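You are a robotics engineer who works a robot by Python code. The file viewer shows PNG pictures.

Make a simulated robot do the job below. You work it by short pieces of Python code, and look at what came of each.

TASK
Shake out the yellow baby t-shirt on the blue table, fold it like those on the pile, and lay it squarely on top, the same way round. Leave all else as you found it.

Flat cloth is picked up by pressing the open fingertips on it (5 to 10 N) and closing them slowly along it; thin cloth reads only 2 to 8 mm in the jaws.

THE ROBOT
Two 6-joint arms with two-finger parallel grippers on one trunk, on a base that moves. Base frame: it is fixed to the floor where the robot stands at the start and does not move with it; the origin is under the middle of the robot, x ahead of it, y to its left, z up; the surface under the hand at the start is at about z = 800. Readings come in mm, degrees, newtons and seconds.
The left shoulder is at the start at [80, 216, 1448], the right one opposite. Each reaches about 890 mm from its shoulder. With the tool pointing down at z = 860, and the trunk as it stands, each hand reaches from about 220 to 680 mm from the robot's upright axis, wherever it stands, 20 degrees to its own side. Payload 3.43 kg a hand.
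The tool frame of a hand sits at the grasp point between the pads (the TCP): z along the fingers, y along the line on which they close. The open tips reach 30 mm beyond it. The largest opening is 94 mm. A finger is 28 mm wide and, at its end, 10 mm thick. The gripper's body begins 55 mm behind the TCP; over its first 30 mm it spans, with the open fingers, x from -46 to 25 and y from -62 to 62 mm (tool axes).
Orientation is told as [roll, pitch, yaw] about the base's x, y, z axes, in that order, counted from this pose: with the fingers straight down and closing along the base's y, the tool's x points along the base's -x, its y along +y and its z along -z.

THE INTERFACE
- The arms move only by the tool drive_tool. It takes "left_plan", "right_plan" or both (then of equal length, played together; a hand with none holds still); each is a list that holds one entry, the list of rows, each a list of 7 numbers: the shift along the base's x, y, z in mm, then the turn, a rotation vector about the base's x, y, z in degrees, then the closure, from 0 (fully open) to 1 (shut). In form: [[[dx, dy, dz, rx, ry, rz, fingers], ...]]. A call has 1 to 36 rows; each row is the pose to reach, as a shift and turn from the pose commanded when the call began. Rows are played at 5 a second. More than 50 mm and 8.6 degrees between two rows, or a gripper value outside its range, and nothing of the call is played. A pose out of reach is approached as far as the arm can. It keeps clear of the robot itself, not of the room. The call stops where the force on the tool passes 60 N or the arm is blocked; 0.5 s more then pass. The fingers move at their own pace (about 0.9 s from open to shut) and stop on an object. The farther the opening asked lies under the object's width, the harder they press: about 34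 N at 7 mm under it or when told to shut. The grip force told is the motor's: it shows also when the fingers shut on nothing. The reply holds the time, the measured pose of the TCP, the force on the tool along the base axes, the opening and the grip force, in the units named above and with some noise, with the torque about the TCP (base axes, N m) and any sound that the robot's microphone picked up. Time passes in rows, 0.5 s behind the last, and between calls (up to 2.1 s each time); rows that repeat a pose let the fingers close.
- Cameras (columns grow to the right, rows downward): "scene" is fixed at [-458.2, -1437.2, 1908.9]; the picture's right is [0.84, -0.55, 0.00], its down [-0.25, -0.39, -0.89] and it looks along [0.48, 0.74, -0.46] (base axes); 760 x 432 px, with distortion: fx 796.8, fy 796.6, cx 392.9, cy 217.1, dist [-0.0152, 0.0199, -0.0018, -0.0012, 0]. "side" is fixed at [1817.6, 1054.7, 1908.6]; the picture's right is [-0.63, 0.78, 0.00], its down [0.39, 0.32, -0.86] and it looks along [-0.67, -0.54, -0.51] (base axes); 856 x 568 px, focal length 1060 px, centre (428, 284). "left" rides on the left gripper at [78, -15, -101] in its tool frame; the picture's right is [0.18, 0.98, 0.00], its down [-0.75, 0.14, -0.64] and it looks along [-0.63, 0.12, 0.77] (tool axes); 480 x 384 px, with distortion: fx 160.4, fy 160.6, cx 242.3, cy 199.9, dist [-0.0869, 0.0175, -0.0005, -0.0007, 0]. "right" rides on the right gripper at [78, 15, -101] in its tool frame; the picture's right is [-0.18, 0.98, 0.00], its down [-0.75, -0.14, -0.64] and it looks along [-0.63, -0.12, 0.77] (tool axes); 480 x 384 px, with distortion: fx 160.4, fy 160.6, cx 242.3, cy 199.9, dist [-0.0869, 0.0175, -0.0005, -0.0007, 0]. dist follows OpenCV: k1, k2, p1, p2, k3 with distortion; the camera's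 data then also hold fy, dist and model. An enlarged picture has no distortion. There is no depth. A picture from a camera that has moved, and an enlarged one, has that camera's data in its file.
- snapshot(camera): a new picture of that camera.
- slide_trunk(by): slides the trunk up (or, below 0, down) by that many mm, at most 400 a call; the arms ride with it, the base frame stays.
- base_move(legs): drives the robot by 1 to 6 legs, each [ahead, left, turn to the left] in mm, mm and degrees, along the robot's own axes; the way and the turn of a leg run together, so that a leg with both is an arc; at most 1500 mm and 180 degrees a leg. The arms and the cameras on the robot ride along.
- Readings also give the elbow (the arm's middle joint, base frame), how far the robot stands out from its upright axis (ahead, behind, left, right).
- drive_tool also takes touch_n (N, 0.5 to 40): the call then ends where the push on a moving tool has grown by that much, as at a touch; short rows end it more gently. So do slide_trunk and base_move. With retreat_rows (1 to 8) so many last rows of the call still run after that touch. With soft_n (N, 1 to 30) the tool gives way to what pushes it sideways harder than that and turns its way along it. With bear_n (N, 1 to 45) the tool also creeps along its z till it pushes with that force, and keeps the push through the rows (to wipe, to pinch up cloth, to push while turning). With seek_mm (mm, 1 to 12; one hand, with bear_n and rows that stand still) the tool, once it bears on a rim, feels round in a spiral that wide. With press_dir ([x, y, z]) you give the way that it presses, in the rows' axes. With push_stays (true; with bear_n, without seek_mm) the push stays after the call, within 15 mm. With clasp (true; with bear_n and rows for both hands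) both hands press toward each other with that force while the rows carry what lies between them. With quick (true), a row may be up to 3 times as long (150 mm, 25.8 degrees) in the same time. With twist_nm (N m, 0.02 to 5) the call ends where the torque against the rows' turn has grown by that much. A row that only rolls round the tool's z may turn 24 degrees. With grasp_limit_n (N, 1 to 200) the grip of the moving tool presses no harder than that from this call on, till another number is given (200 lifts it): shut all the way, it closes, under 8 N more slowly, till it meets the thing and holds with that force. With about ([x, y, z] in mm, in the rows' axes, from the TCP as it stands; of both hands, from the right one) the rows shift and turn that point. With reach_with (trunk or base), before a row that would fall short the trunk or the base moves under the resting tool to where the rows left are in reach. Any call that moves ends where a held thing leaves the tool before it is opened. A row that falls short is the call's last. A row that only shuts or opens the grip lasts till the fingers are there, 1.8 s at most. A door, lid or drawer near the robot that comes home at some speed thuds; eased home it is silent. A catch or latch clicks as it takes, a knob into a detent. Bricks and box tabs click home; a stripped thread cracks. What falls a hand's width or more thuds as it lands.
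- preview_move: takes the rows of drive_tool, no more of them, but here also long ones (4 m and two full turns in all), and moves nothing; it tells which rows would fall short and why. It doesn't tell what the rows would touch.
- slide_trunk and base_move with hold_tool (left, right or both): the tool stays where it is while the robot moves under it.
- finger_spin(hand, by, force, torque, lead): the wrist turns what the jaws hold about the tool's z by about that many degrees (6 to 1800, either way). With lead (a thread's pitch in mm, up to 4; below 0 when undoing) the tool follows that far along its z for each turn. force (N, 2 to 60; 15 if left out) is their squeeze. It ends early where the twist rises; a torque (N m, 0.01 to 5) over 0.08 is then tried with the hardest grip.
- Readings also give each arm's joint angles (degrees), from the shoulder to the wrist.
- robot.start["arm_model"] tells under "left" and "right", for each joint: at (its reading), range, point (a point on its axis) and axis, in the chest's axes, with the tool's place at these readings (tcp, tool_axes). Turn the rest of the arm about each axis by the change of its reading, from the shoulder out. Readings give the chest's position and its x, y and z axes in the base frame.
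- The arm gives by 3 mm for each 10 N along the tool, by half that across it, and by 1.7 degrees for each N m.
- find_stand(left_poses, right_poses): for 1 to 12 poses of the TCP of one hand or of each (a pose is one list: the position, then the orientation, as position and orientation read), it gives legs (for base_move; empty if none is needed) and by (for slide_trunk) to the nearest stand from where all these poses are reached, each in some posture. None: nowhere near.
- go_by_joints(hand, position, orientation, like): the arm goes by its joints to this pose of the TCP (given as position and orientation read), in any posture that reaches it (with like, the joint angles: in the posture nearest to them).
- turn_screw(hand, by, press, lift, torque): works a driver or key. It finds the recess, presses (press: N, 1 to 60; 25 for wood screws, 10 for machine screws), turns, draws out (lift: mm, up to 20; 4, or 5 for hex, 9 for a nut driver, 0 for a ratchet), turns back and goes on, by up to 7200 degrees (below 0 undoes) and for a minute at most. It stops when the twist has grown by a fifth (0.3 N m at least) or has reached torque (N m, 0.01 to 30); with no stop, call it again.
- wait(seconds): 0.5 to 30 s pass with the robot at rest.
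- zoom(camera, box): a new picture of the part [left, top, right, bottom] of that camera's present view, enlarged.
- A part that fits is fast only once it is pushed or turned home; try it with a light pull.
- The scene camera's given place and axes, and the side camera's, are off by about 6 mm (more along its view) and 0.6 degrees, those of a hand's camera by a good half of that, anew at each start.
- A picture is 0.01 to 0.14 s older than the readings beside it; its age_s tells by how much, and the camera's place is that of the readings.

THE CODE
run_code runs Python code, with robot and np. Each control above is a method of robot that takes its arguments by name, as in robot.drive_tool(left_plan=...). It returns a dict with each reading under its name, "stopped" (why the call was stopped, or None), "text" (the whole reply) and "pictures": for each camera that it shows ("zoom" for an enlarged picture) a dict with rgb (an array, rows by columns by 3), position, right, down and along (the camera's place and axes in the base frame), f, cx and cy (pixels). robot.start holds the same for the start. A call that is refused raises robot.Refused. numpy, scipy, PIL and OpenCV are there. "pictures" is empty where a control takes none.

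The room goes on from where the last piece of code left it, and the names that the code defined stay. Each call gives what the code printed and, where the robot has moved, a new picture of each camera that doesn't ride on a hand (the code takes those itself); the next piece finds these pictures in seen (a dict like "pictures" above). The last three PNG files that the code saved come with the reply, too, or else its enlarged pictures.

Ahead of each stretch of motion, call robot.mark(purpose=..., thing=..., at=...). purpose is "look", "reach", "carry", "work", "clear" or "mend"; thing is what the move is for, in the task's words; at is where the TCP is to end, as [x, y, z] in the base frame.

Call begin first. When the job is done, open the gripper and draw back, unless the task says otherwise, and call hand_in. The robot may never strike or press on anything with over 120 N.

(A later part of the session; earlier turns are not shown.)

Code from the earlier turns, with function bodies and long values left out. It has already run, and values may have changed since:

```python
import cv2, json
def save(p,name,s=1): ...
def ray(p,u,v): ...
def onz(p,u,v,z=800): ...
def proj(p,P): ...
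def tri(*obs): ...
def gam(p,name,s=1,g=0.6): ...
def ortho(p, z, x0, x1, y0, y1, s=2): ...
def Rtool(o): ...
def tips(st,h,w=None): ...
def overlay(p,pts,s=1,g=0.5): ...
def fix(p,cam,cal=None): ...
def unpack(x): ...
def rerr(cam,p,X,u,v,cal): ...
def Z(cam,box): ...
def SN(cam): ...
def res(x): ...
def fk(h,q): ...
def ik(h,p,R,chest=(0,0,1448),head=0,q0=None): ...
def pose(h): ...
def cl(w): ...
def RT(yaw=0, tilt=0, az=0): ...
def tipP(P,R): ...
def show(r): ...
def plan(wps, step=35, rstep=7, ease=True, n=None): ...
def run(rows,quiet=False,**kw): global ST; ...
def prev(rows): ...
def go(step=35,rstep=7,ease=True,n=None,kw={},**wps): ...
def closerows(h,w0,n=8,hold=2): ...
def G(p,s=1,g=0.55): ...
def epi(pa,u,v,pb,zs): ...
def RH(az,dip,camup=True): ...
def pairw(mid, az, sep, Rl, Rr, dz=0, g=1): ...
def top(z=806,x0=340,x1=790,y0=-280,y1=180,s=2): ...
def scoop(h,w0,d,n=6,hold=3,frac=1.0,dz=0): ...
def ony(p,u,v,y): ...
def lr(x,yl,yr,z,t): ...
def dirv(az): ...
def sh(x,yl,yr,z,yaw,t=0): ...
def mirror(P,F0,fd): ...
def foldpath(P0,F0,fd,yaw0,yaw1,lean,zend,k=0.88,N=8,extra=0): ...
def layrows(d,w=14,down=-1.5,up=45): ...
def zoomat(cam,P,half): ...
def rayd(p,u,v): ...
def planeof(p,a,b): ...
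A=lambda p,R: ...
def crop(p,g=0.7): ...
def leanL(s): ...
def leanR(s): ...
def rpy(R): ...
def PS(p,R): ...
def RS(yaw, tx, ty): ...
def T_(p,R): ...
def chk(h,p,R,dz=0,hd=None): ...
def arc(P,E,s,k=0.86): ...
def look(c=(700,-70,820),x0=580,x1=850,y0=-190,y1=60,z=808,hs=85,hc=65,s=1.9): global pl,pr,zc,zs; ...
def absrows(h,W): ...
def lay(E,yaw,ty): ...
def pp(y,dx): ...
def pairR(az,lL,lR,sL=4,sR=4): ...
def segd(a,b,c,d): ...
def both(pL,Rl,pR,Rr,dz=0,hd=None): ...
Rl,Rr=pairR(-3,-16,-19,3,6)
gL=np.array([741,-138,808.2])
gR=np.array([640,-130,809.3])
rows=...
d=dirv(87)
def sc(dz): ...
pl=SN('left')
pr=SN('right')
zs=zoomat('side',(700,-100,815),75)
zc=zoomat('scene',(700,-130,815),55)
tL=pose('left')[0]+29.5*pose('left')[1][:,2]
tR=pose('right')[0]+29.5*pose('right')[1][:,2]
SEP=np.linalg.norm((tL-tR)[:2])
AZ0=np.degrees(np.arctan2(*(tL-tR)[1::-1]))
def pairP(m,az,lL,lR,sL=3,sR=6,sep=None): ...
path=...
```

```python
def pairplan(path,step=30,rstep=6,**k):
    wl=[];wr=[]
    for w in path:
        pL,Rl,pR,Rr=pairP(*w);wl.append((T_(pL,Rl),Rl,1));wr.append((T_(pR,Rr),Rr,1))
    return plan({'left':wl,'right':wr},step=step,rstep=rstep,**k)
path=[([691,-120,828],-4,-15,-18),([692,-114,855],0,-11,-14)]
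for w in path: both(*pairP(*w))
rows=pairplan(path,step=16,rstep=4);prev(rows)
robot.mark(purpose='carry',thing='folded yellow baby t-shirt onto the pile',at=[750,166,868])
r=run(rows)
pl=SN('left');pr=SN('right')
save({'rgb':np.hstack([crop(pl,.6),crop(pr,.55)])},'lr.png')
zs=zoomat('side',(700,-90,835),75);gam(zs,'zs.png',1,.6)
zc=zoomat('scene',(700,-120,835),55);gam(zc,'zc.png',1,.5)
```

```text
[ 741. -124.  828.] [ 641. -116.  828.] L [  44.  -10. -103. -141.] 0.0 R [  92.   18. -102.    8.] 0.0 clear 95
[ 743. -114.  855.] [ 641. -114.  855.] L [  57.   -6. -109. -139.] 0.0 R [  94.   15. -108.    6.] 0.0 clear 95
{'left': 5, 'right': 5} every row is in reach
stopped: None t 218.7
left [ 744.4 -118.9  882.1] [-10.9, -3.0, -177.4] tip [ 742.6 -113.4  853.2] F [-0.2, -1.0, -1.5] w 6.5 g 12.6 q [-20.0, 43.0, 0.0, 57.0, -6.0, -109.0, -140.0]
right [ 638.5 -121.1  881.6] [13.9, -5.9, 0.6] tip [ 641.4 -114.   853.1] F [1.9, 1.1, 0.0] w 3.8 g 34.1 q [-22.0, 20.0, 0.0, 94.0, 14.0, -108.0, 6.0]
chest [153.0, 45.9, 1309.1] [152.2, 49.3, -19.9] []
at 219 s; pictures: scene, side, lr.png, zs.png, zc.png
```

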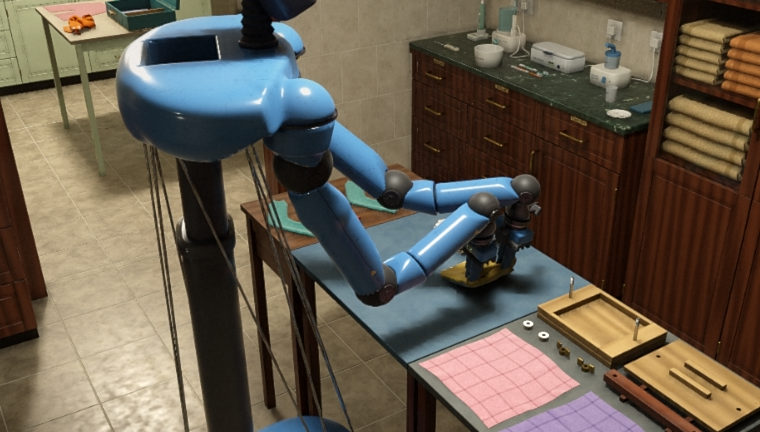

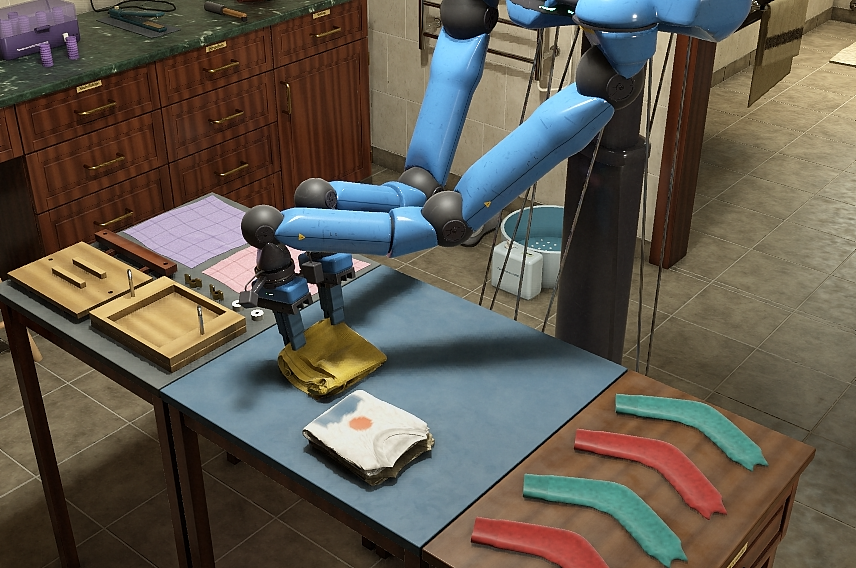

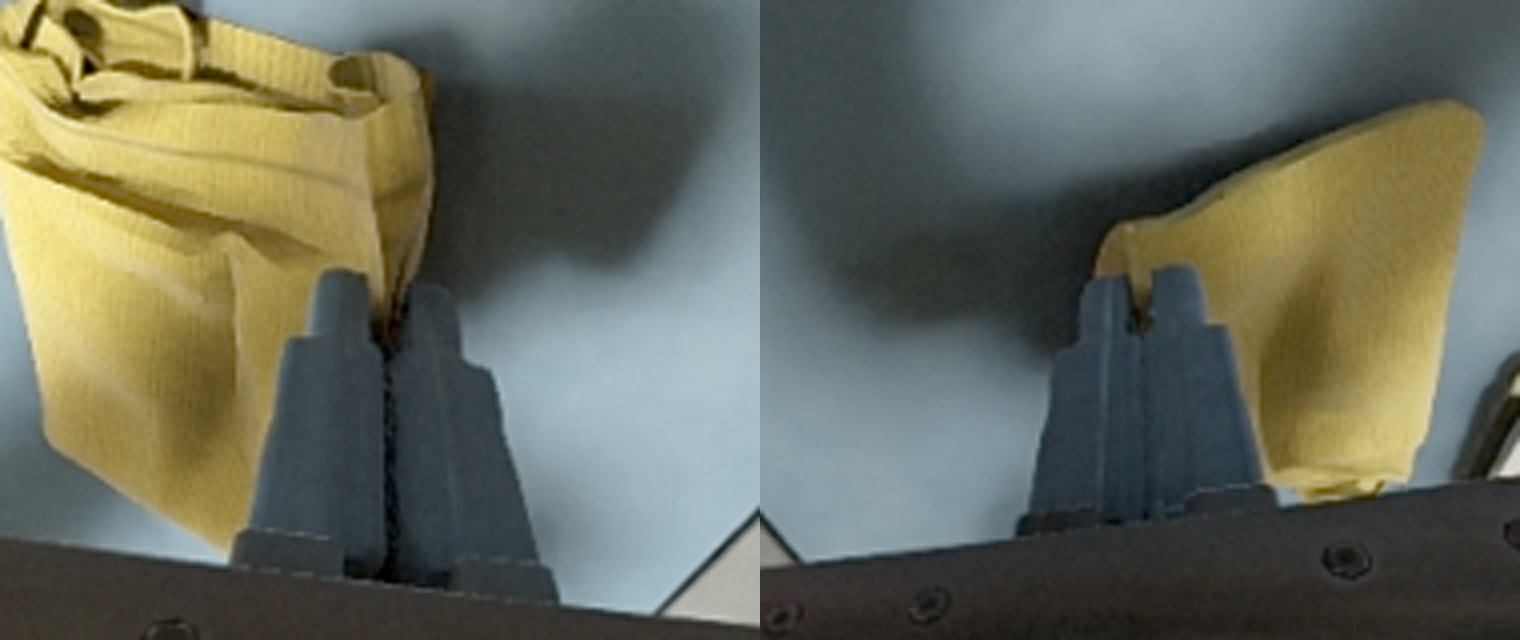

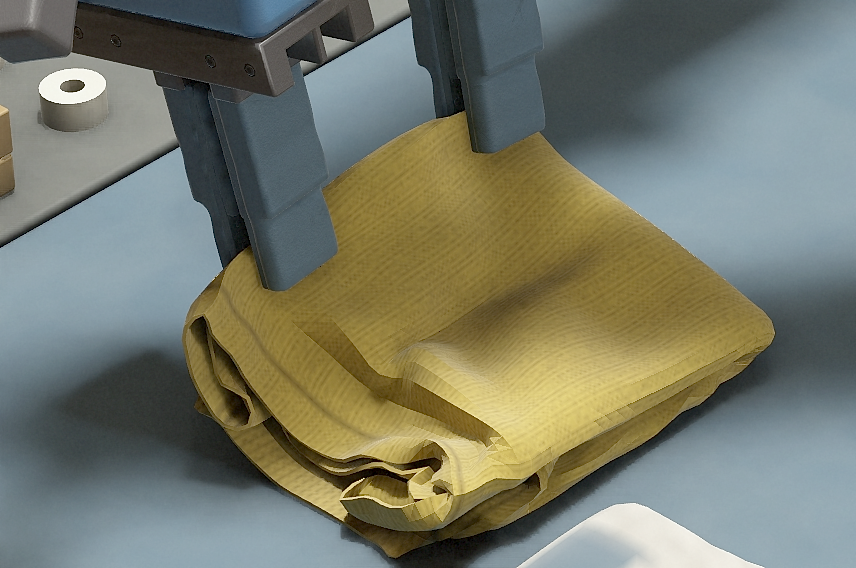

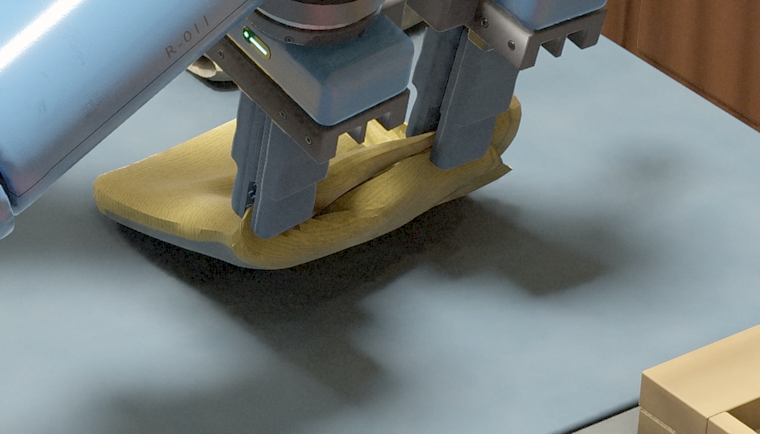

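```python
path=[([695,-102,893],6,1,0),([703,-86,935],17,15,15),([724,-62,978],33,26,26)]
for w in path: both(*pairP(*w))
rows=pairplan(path,step=22,rstep=5.5);prev(rows)
r=run(rows)
pl=SN('left');pr=SN('right')
save({'rgb':np.hstack([G(pl,2,0.7),G(pr,2,0.6)])},'lr.png')
zs=zoomat('side',(720,-60,910),100);gam(zs,'zs.png',1,.6)
zc=zoomat('scene',(720,-60,910),80);gam(zc,'zc.png',1,.5)
```

```text
[745. -97. 893.] [ 645. -107.  893.] L [  76.    3. -114. -136.] 0.0 R [  97.   -0. -115.    1.] 0.7 clear 91
[751. -71. 935.] [ 655. -101.  935.] L [  93.   14. -114. -127.] 0.0 R [ 100.  -17. -115.  -12.] 9.8 clear 102
[766. -34. 978.] [682. -90. 978.] L [ 107.   18. -111. -114.] 0.0 R [ 100.  -26. -114.  -30.] 0.0 clear 119
{'left': 11, 'right': 11} right hand would fall short: row 4, 5, 6, 7, 8, 9 (row 4: joint 5 at its end (1 is at the shoulder); short by 8.0 mm and 3.0 degrees; no clear posture reaches the last pose from here; it does with the base 71.0 mm ahead and 71.0 to the left and the trunk moved by 150.0; with reach_with the robot looks for a place from which the rows are in reach)
stopped: None t 220.0
left [747.3 -89.5 931.4] [3.7, -2.5, -170.3] tip [746.4 -91.6 902. ] F [-0.6, -1.2, -1.9] w 6.5 g 12.1 q [-13.0, 35.0, 0.0, 80.0, 5.0, -114.0, -135.0]
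right [ 642.9 -106.6  924. ] [-0.8, -6.4, 8.6] tip [ 646.2 -106.5  894.7] F [1.2, 0.3, 0.0] w 3.8 g 34.4 q [-29.0, 24.0, 0.0, 98.0, -1.0, -115.0, 0.0]
chest [152.8, 46.2, 1309.1] [152.2, 49.3, -19.9] ['right hand out of reach, approached as far as the arm can: row 4 (row 4: joint 5 at its end (1 is at the shoulder); short by 8.0 mm and 3.0 degrees)']
at 220 s; pictures: scene, side, lr.png, zs.png, zc.png
```

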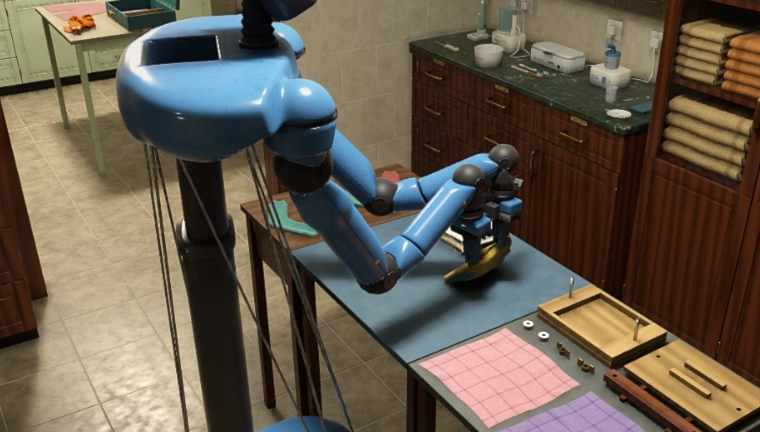

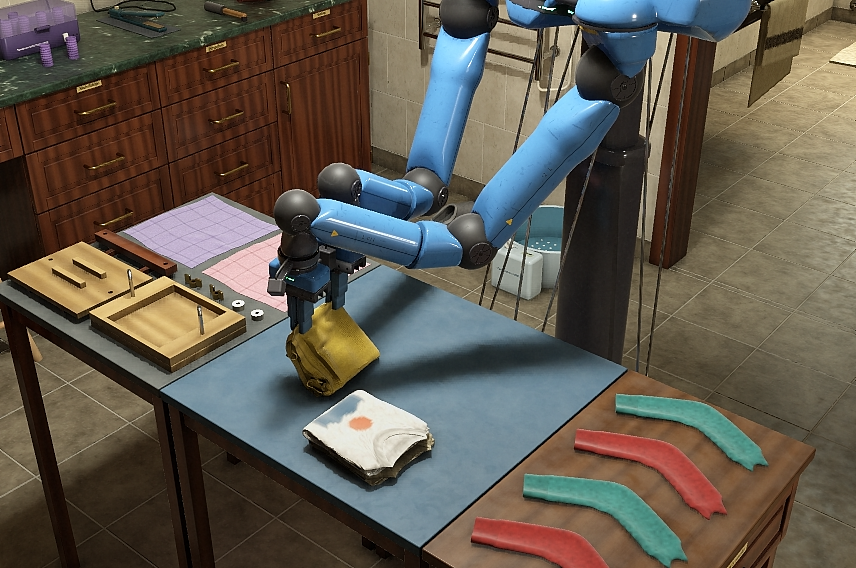

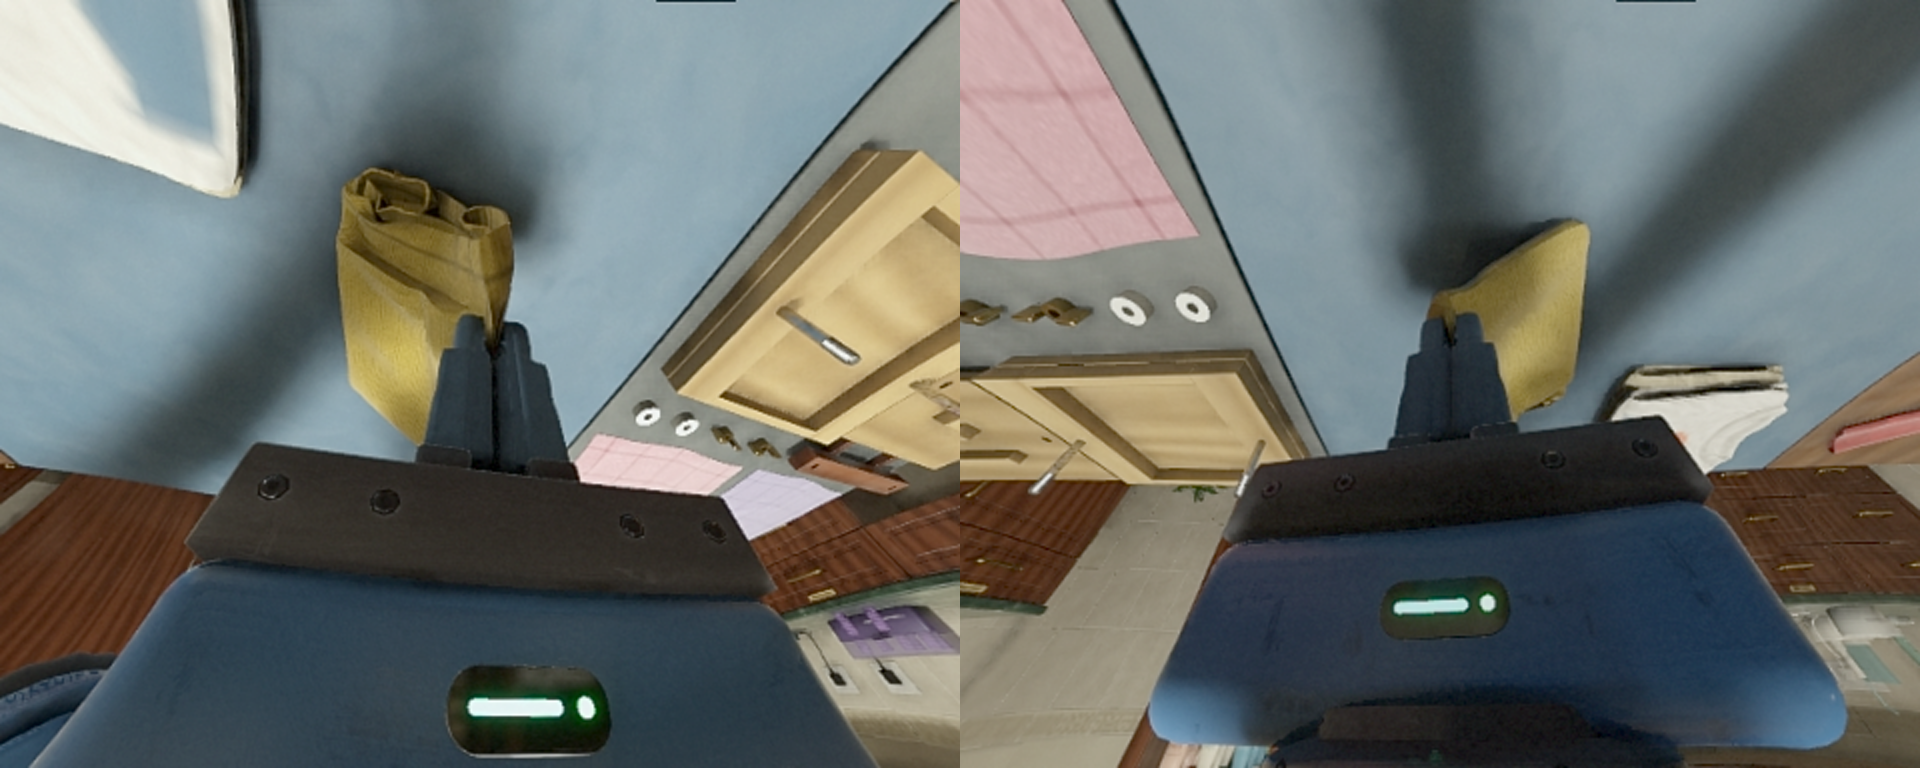

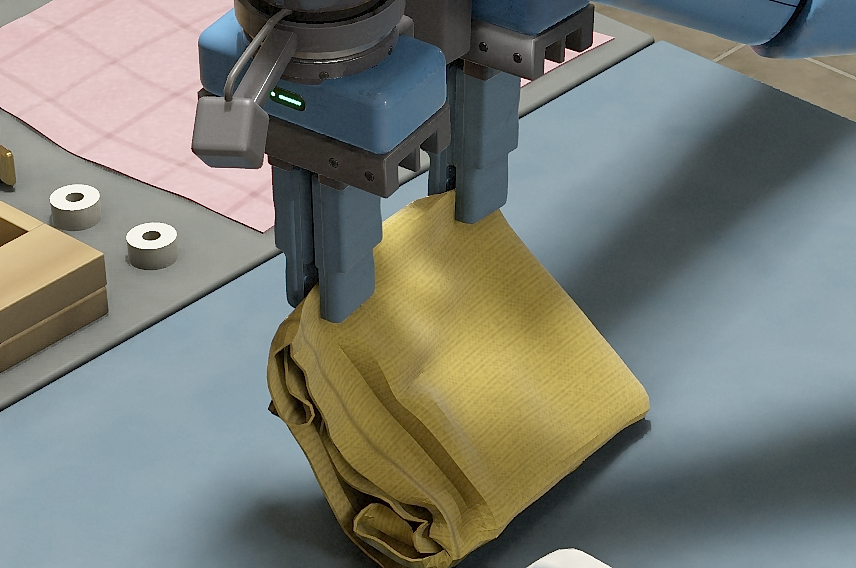

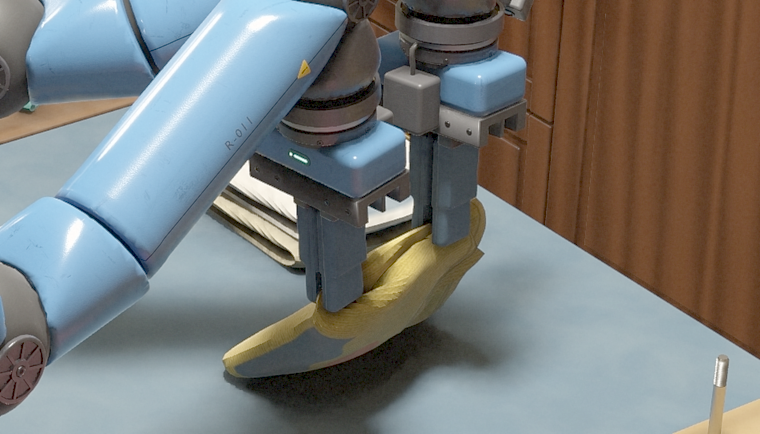

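```python
path2=[([706,-88,975],20,14,14),([735,-55,995],38,24,24),([780,-8,1003],57,32,32),([840,58,1003],75,40,40),([895,113,992],88,45,45),([897,113,972],88,45,45),([860,113,945],88,48,48),([810,113,900],88,52,52),([770,113,850],88,55,55),([740,113,870],88,55,55)]
for dz in (50,65):
    print(dz)
    for w in path2: both(*pairP(*w),dz=dz)
```

```text
50
[754. -71. 975.] [ 658. -105.  975.] L [  92.   12. -113. -125.] 0.0 R [  99.  -15. -115.  -15.] 3.3 clear 106
[775. -24. 995.] [695. -86. 995.] L [ 104.   15. -107. -112.] 0.0 R [  96.  -21. -108.  -32.] 0.0 clear 123
[ 808.   34. 1003.] [ 752.  -50. 1003.] L [ 110.   11.  -99. -102.] 0.0 R [ 90. -20. -95. -47.] 0.0 clear 133
[ 853.  107. 1003.] [ 827.    9. 1003.] L [110.   5. -87. -93.] 0.0 R [ 74. -16. -75. -59.] 0.0 clear 137
[897. 164. 992.] [893.  62. 992.] L [104.  -1. -76. -85.] 0.0 R [ 50. -11. -54. -69.] 0.0 clear 137
[899. 164. 972.] [895.  62. 972.] L [102.  -1. -73. -85.] 0.0 R [ 45. -12. -50. -68.] 0.0 clear 137
[862. 164. 945.] [858.  62. 945.] L [107.  -2. -66. -85.] 0.0 R [ 58. -14. -50. -66.] 0.0 clear 137
[812. 164. 900.] [808.  62. 900.] L [109.  -4. -54. -83.] 0.0 R [ 67. -20. -45. -60.] 0.0 clear 137
[772. 164. 850.] [768.  62. 850.] L [106.  -7. -40. -79.] 0.0 R [ 67. -28. -38. -51.] 0.0 clear 137
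[742. 164. 870.] [738.  62. 870.] L [114.  -8. -43. -78.] 0.0 R [ 78. -27. -44. -53.] 0.0 clear 137
65
[754. -71. 975.] [ 658. -105.  975.] L [  91.   12. -111. -125.] 0.0 R [  97.  -14. -114.  -15.] 0.0 clear 106
[775. -24. 995.] [695. -86. 995.] L [ 103.   14. -105. -113.] 0.0 R [  95.  -21. -106.  -31.] 0.0 clear 122
[ 808.   34. 1003.] [ 752.  -50. 1003.] L [ 109.   11.  -96. -102.] 0.0 R [ 88. -20. -93. -46.] 0.0 clear 133
[ 853.  107. 1003.] [ 827.    9. 1003.] L [109.   5. -84. -93.] 0.0 R [ 73. -17. -73. -58.] 0.0 clear 137
[897. 164. 992.] [893.  62. 992.] L [103.  -1. -74. -85.] 0.0 R [ 47. -11. -52. -68.] 0.0 clear 137
[899. 164. 972.] [895.  62. 972.] L [100.  -1. -70. -85.] 0.0 R [ 42. -12. -47. -67.] 0.0 clear 137
[862. 164. 945.] [858.  62. 945.] L [105.  -2. -64. -84.] 0.0 R [ 55. -15. -48. -65.] 0.0 clear 137
[812. 164. 900.] [808.  62. 900.] L [107.  -4. -51. -82.] 0.0 R [ 64. -21. -43. -59.] 0.0 clear 137
[772. 164. 850.] [768.  62. 850.] L [103.  -8. -37. -78.] 0.0 R [ 64. -30. -35. -49.] 0.0 clear 137
[742. 164. 870.] [738.  62. 870.] L [111.  -9. -40. -77.] 0.0 R [ 75. -28. -41. -51.] 0.0 clear 137
at 220 s; pictures: none, as the robot has not moved
```

```python
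ST=robot.slide_trunk(by=70);show(ST);CH=tuple(ST['chest position'])
path=[([708,-86,985],21,16,15),([735,-55,1002],38,25,25),([780,-8,1010],57,33,33),([840,58,1010],75,40,40),([895,113,1002],88,45,45)]
rows=pairplan(path,step=26,rstep=6)
txt=robot.preview_move(**{h+'_plan':[np.round(v,3).tolist()] for h,v in rows.items()})['text'];print(len(rows['left']),txt)
zs=zoomat('side',(700,-90,900),100);zc=zoomat('scene',(700,-90,900),80)
save({'rgb':np.hstack([G(zs,1,.6),cv2.resize(G(zc,1,.5),(995,568))])},'z.png')
pl=SN('left');pr=SN('right')
save({'rgb':np.hstack([G(pl,2,0.7),G(pr,2,0.6)])},'lr.png')
```

```text
stopped: None t 221.6
left [ 747.3  -90.  1000.1] [3.6, -2.6, -170.3] tip [746.3 -92.1 970.7] F [-1.1, -0.2, -0.6] w 6.5 g 12.2 q [-14.0, 35.0, 0.0, 80.0, 5.0, -114.0, -135.0]
right [ 642.5 -107.5  992.9] [-0.8, -6.4, 8.6] tip [ 645.8 -107.4  963.6] F [1.6, -0.6, 1.2] w 3.8 g 33.7 q [-29.0, 24.0, 0.0, 98.0, -1.0, -115.0, 0.0]
chest [152.8, 46.0, 1378.7] [152.1, 49.3, -19.9] []
18 every row is in reach
at 223 s; pictures: scene, side, z.png, lr.png
```

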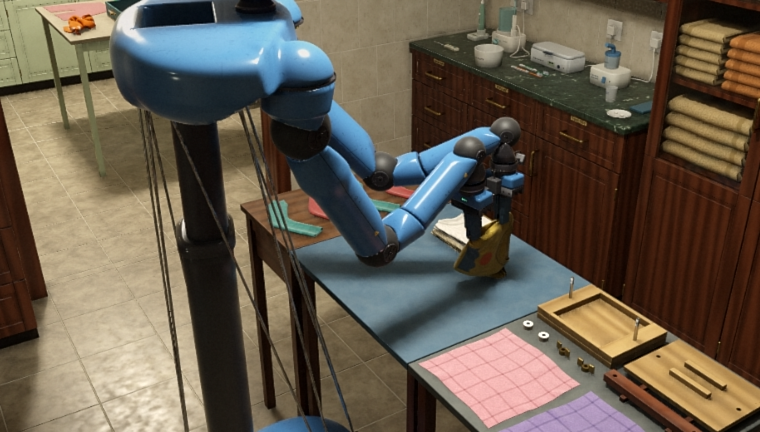

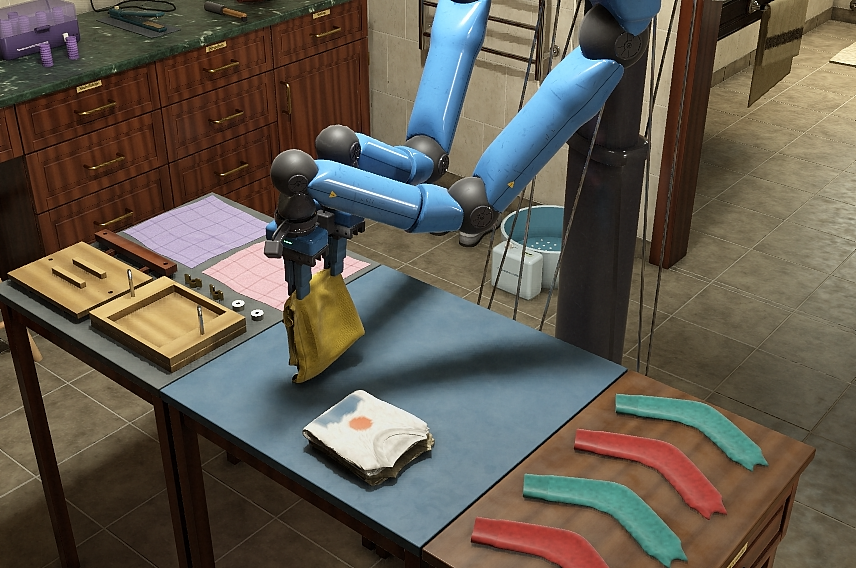

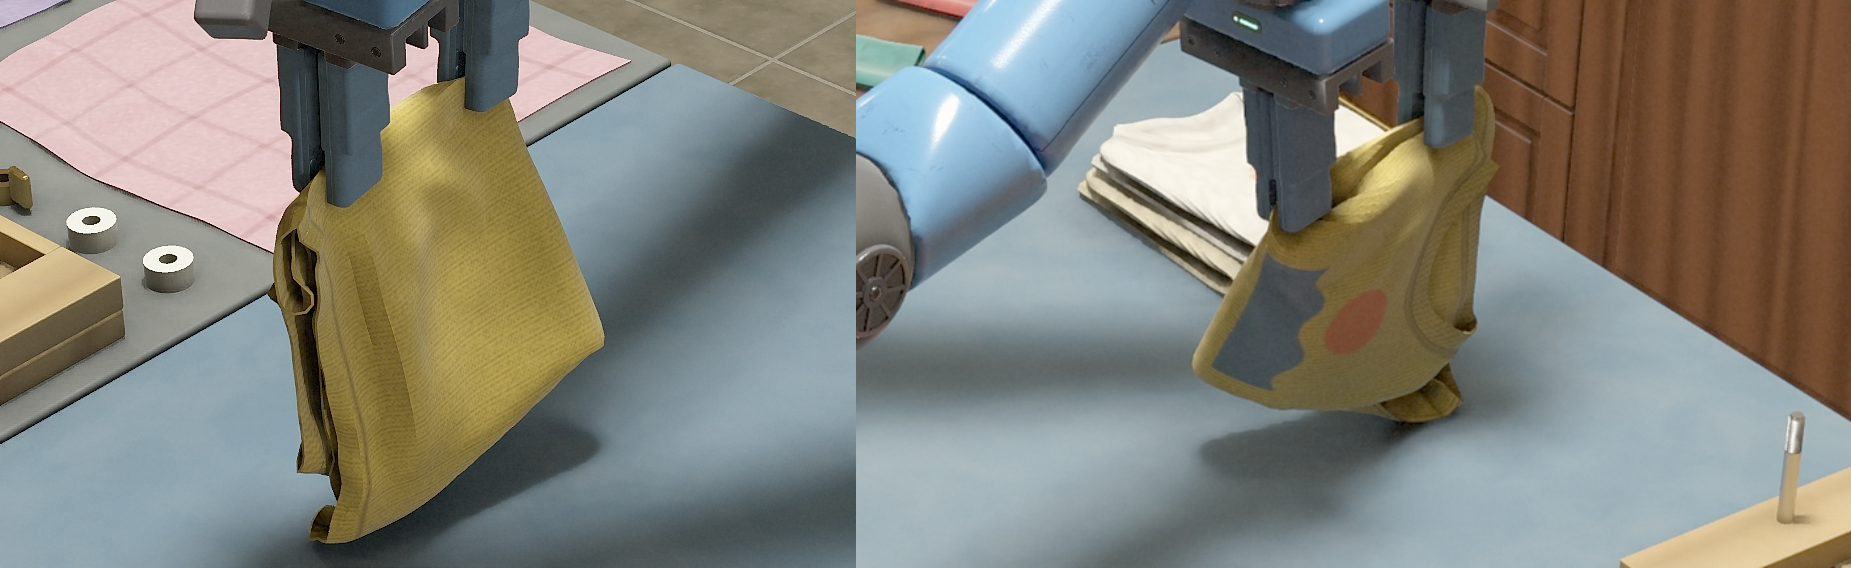

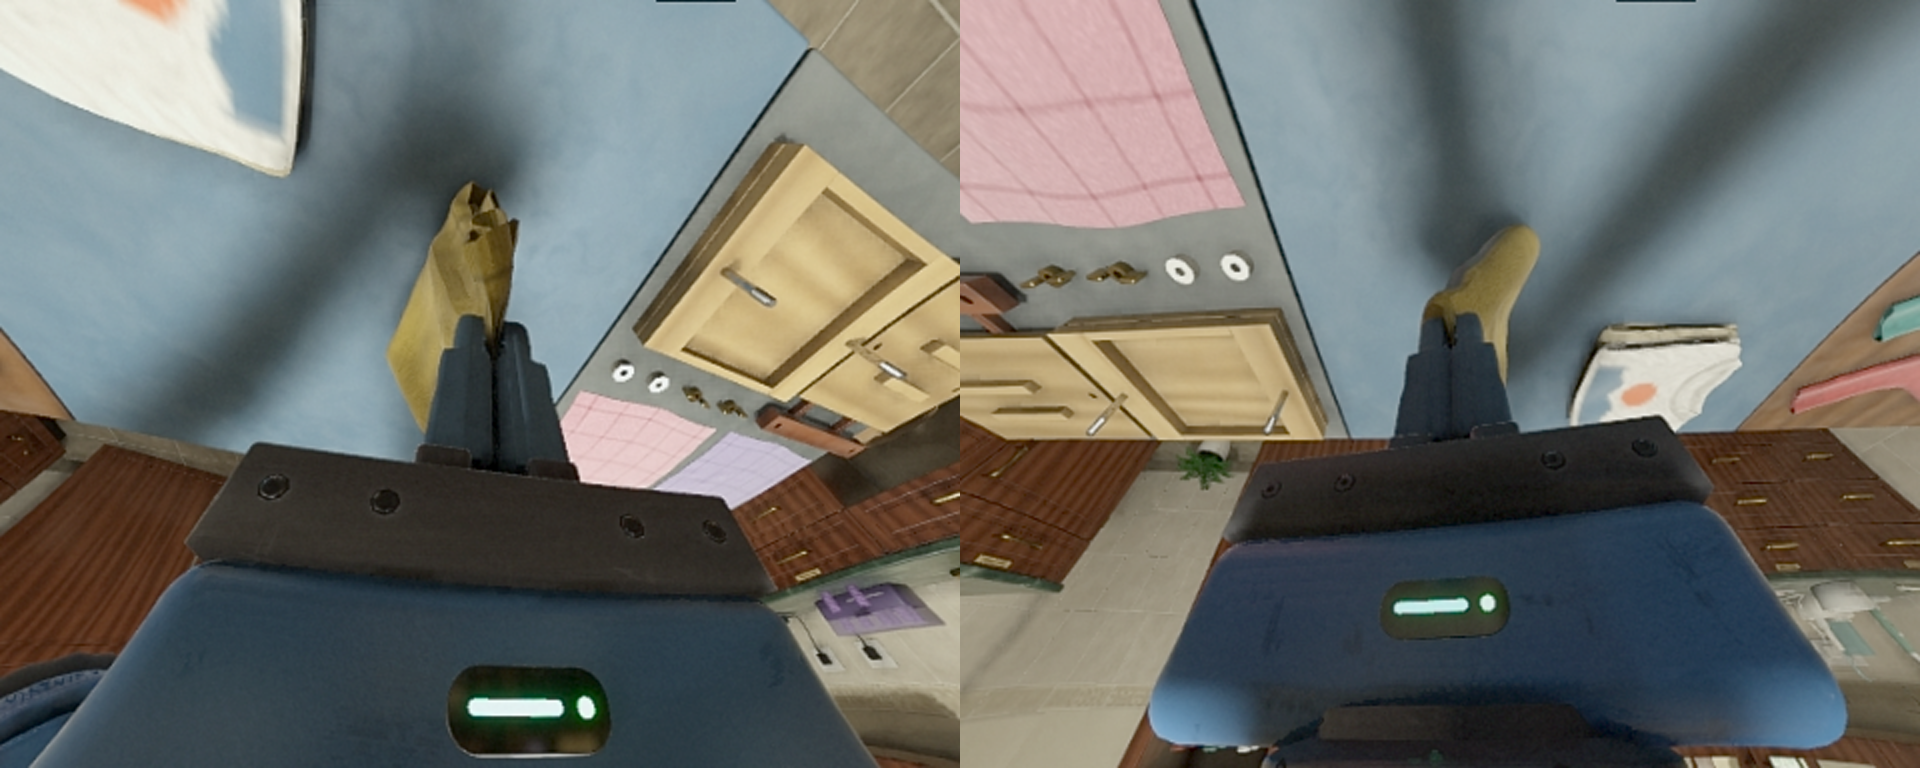

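```python
k=760/995
b1=tri((zs,335,542),(zc,(1425-856)*k,420*k));b2=tri((zs,604,342),(zc,(1195-856)*k,368*k));b3=tri((zs,299,471),(zc,(1476-856)*k,328*k))
print(b1,b2,b3)
if b1[0][2]>812:
    r=run(rows)
    def look2(c,hs=100,hc=80):
        global pl,pr,zc,zs
        zs=zoomat('side',c,hs);zc=zoomat('scene',c,hc)
        gam(zs,'zs.png',1,.65);gam(zc,'zc.png',1,.55)
        pl=SN('left');pr=SN('right')
        save({'rgb':np.hstack([G(pl,2,0.7),G(pr,2,0.6)])},'lr.png')
    look2((860,120,910))
```

```text
(array([761.8, -88.1, 797.3]), [4.2, 4.2]) (array([632.9, -49.2, 852.6]), [0.5, 0.5]) (array([784.9, -89.5, 846.6]), [0.6, 0.6])
at 223 s; pictures: none, as the robot has not moved
```

```python
z1=zoomat('side',(765,-75,835),71);z2=zoomat('scene',(750,-75,835),50)
gam(z1,'zs.png',1,.5);gam(z2,'zc.png',1,.45)
print(tri((zs,312,522),(pl,474/2,182/2)),tri((zs,335,542),(pl,462/2,187/2)),tri((zc,(1461-856)*k,408*k),(pl,474/2,182/2)))
```

```text
(array([787.1, -76.8, 827.1]), [2.4, 2.4]) (array([779.9, -70.5, 815.6]), [2.8, 2.8]) (array([783.6, -79.9, 794. ]), [3.4, 3.4])
at 223 s; pictures: zs.png, zc.png
```

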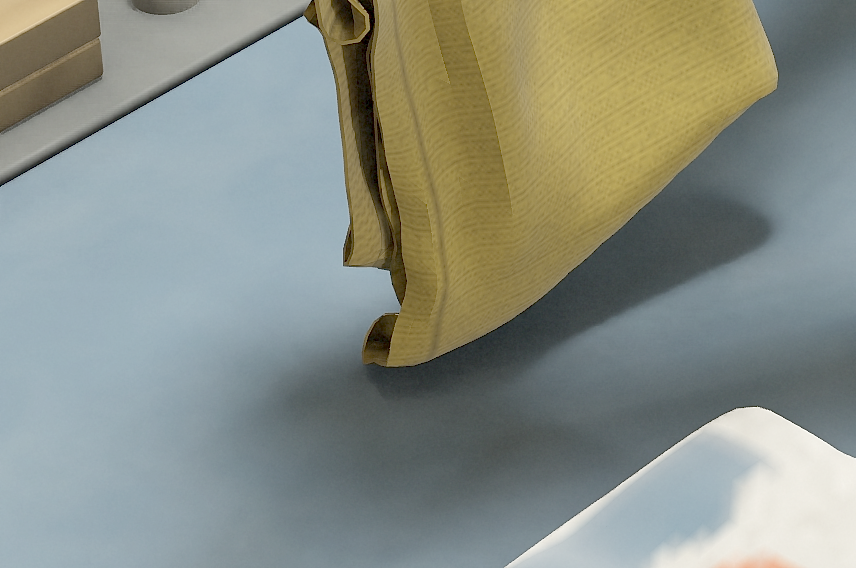

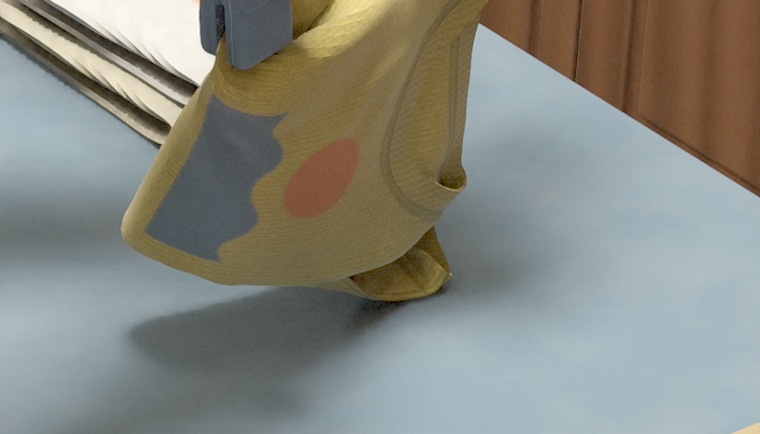

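```python
z2=zoomat('scene',(755,-80,822),26);gam(z2,'zc.png',2,.5)
zl=Z('left',[195,70,285,150]);gam(zl,'zl.png',2,.55)
zr=Z('right',[220,100,320,200]);gam(zr,'zr.png',2,.55)
```

```text
at 223 s; pictures: zc.png, zl.png, zr.png
```

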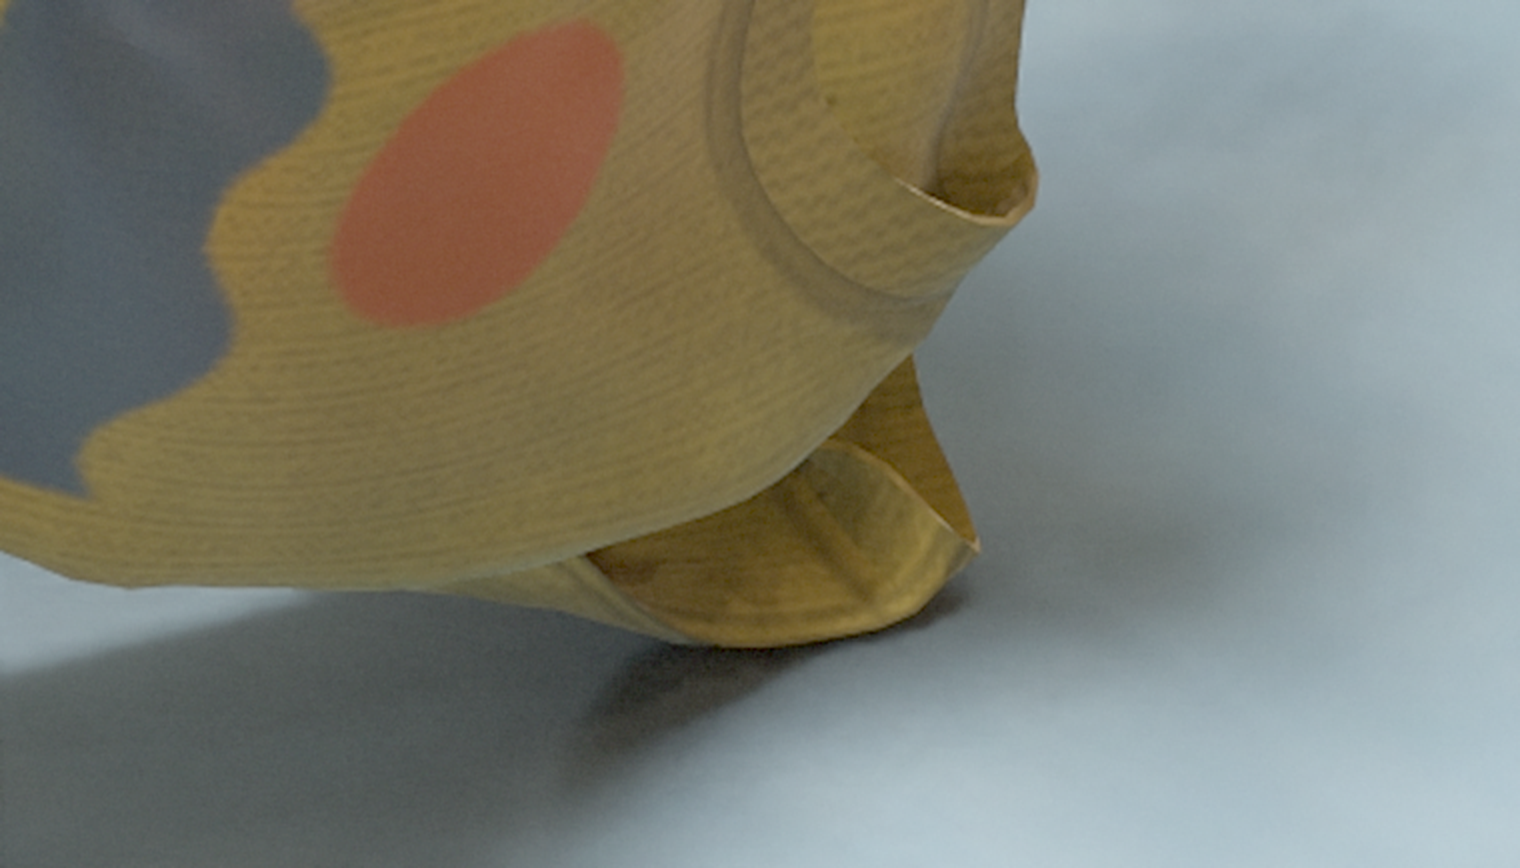

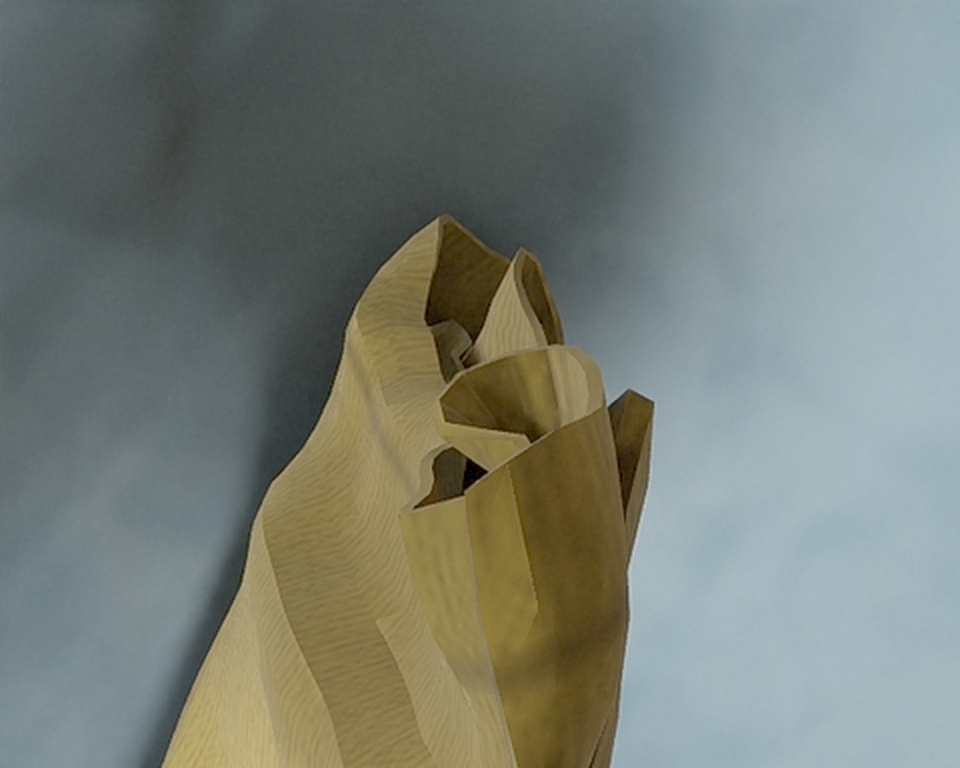

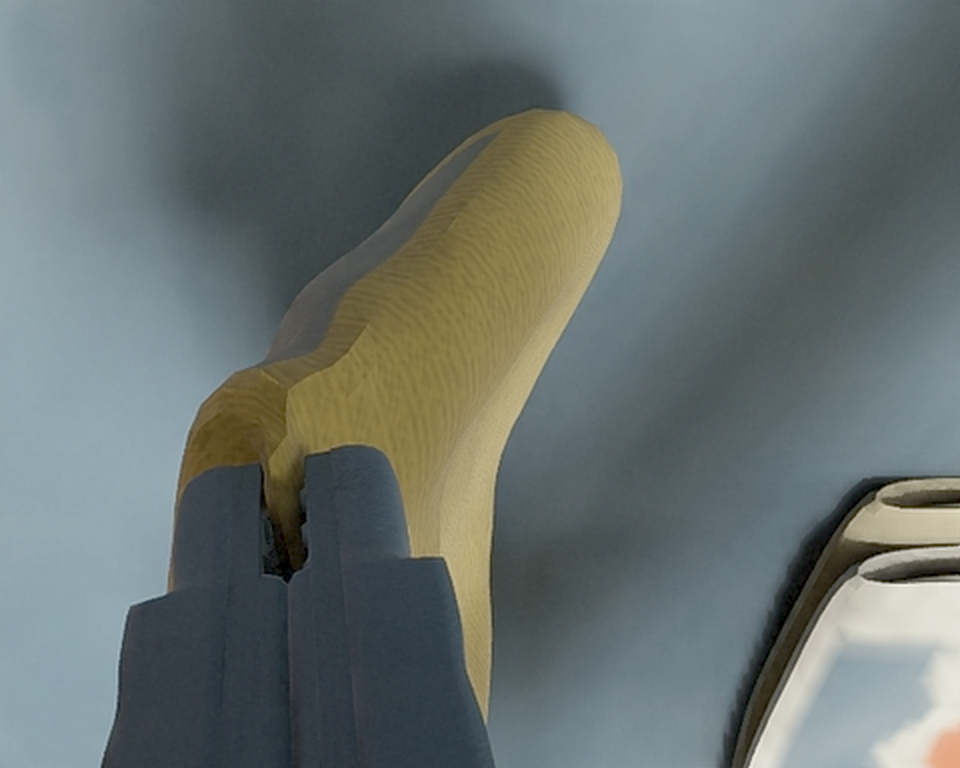

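```python
z2=zoomat('scene',(715,-95,905),62);gam(z2,'zc.png',2,.5)
z1=zoomat('side',(735,-90,895),85);gam(z1,'zs.png',2,.5)
zl=Z('left',[170,80,310,200]);gam(zl,'zl.png',2,.55)
```

```text
at 223 s; pictures: zc.png, zs.png, zl.png
```

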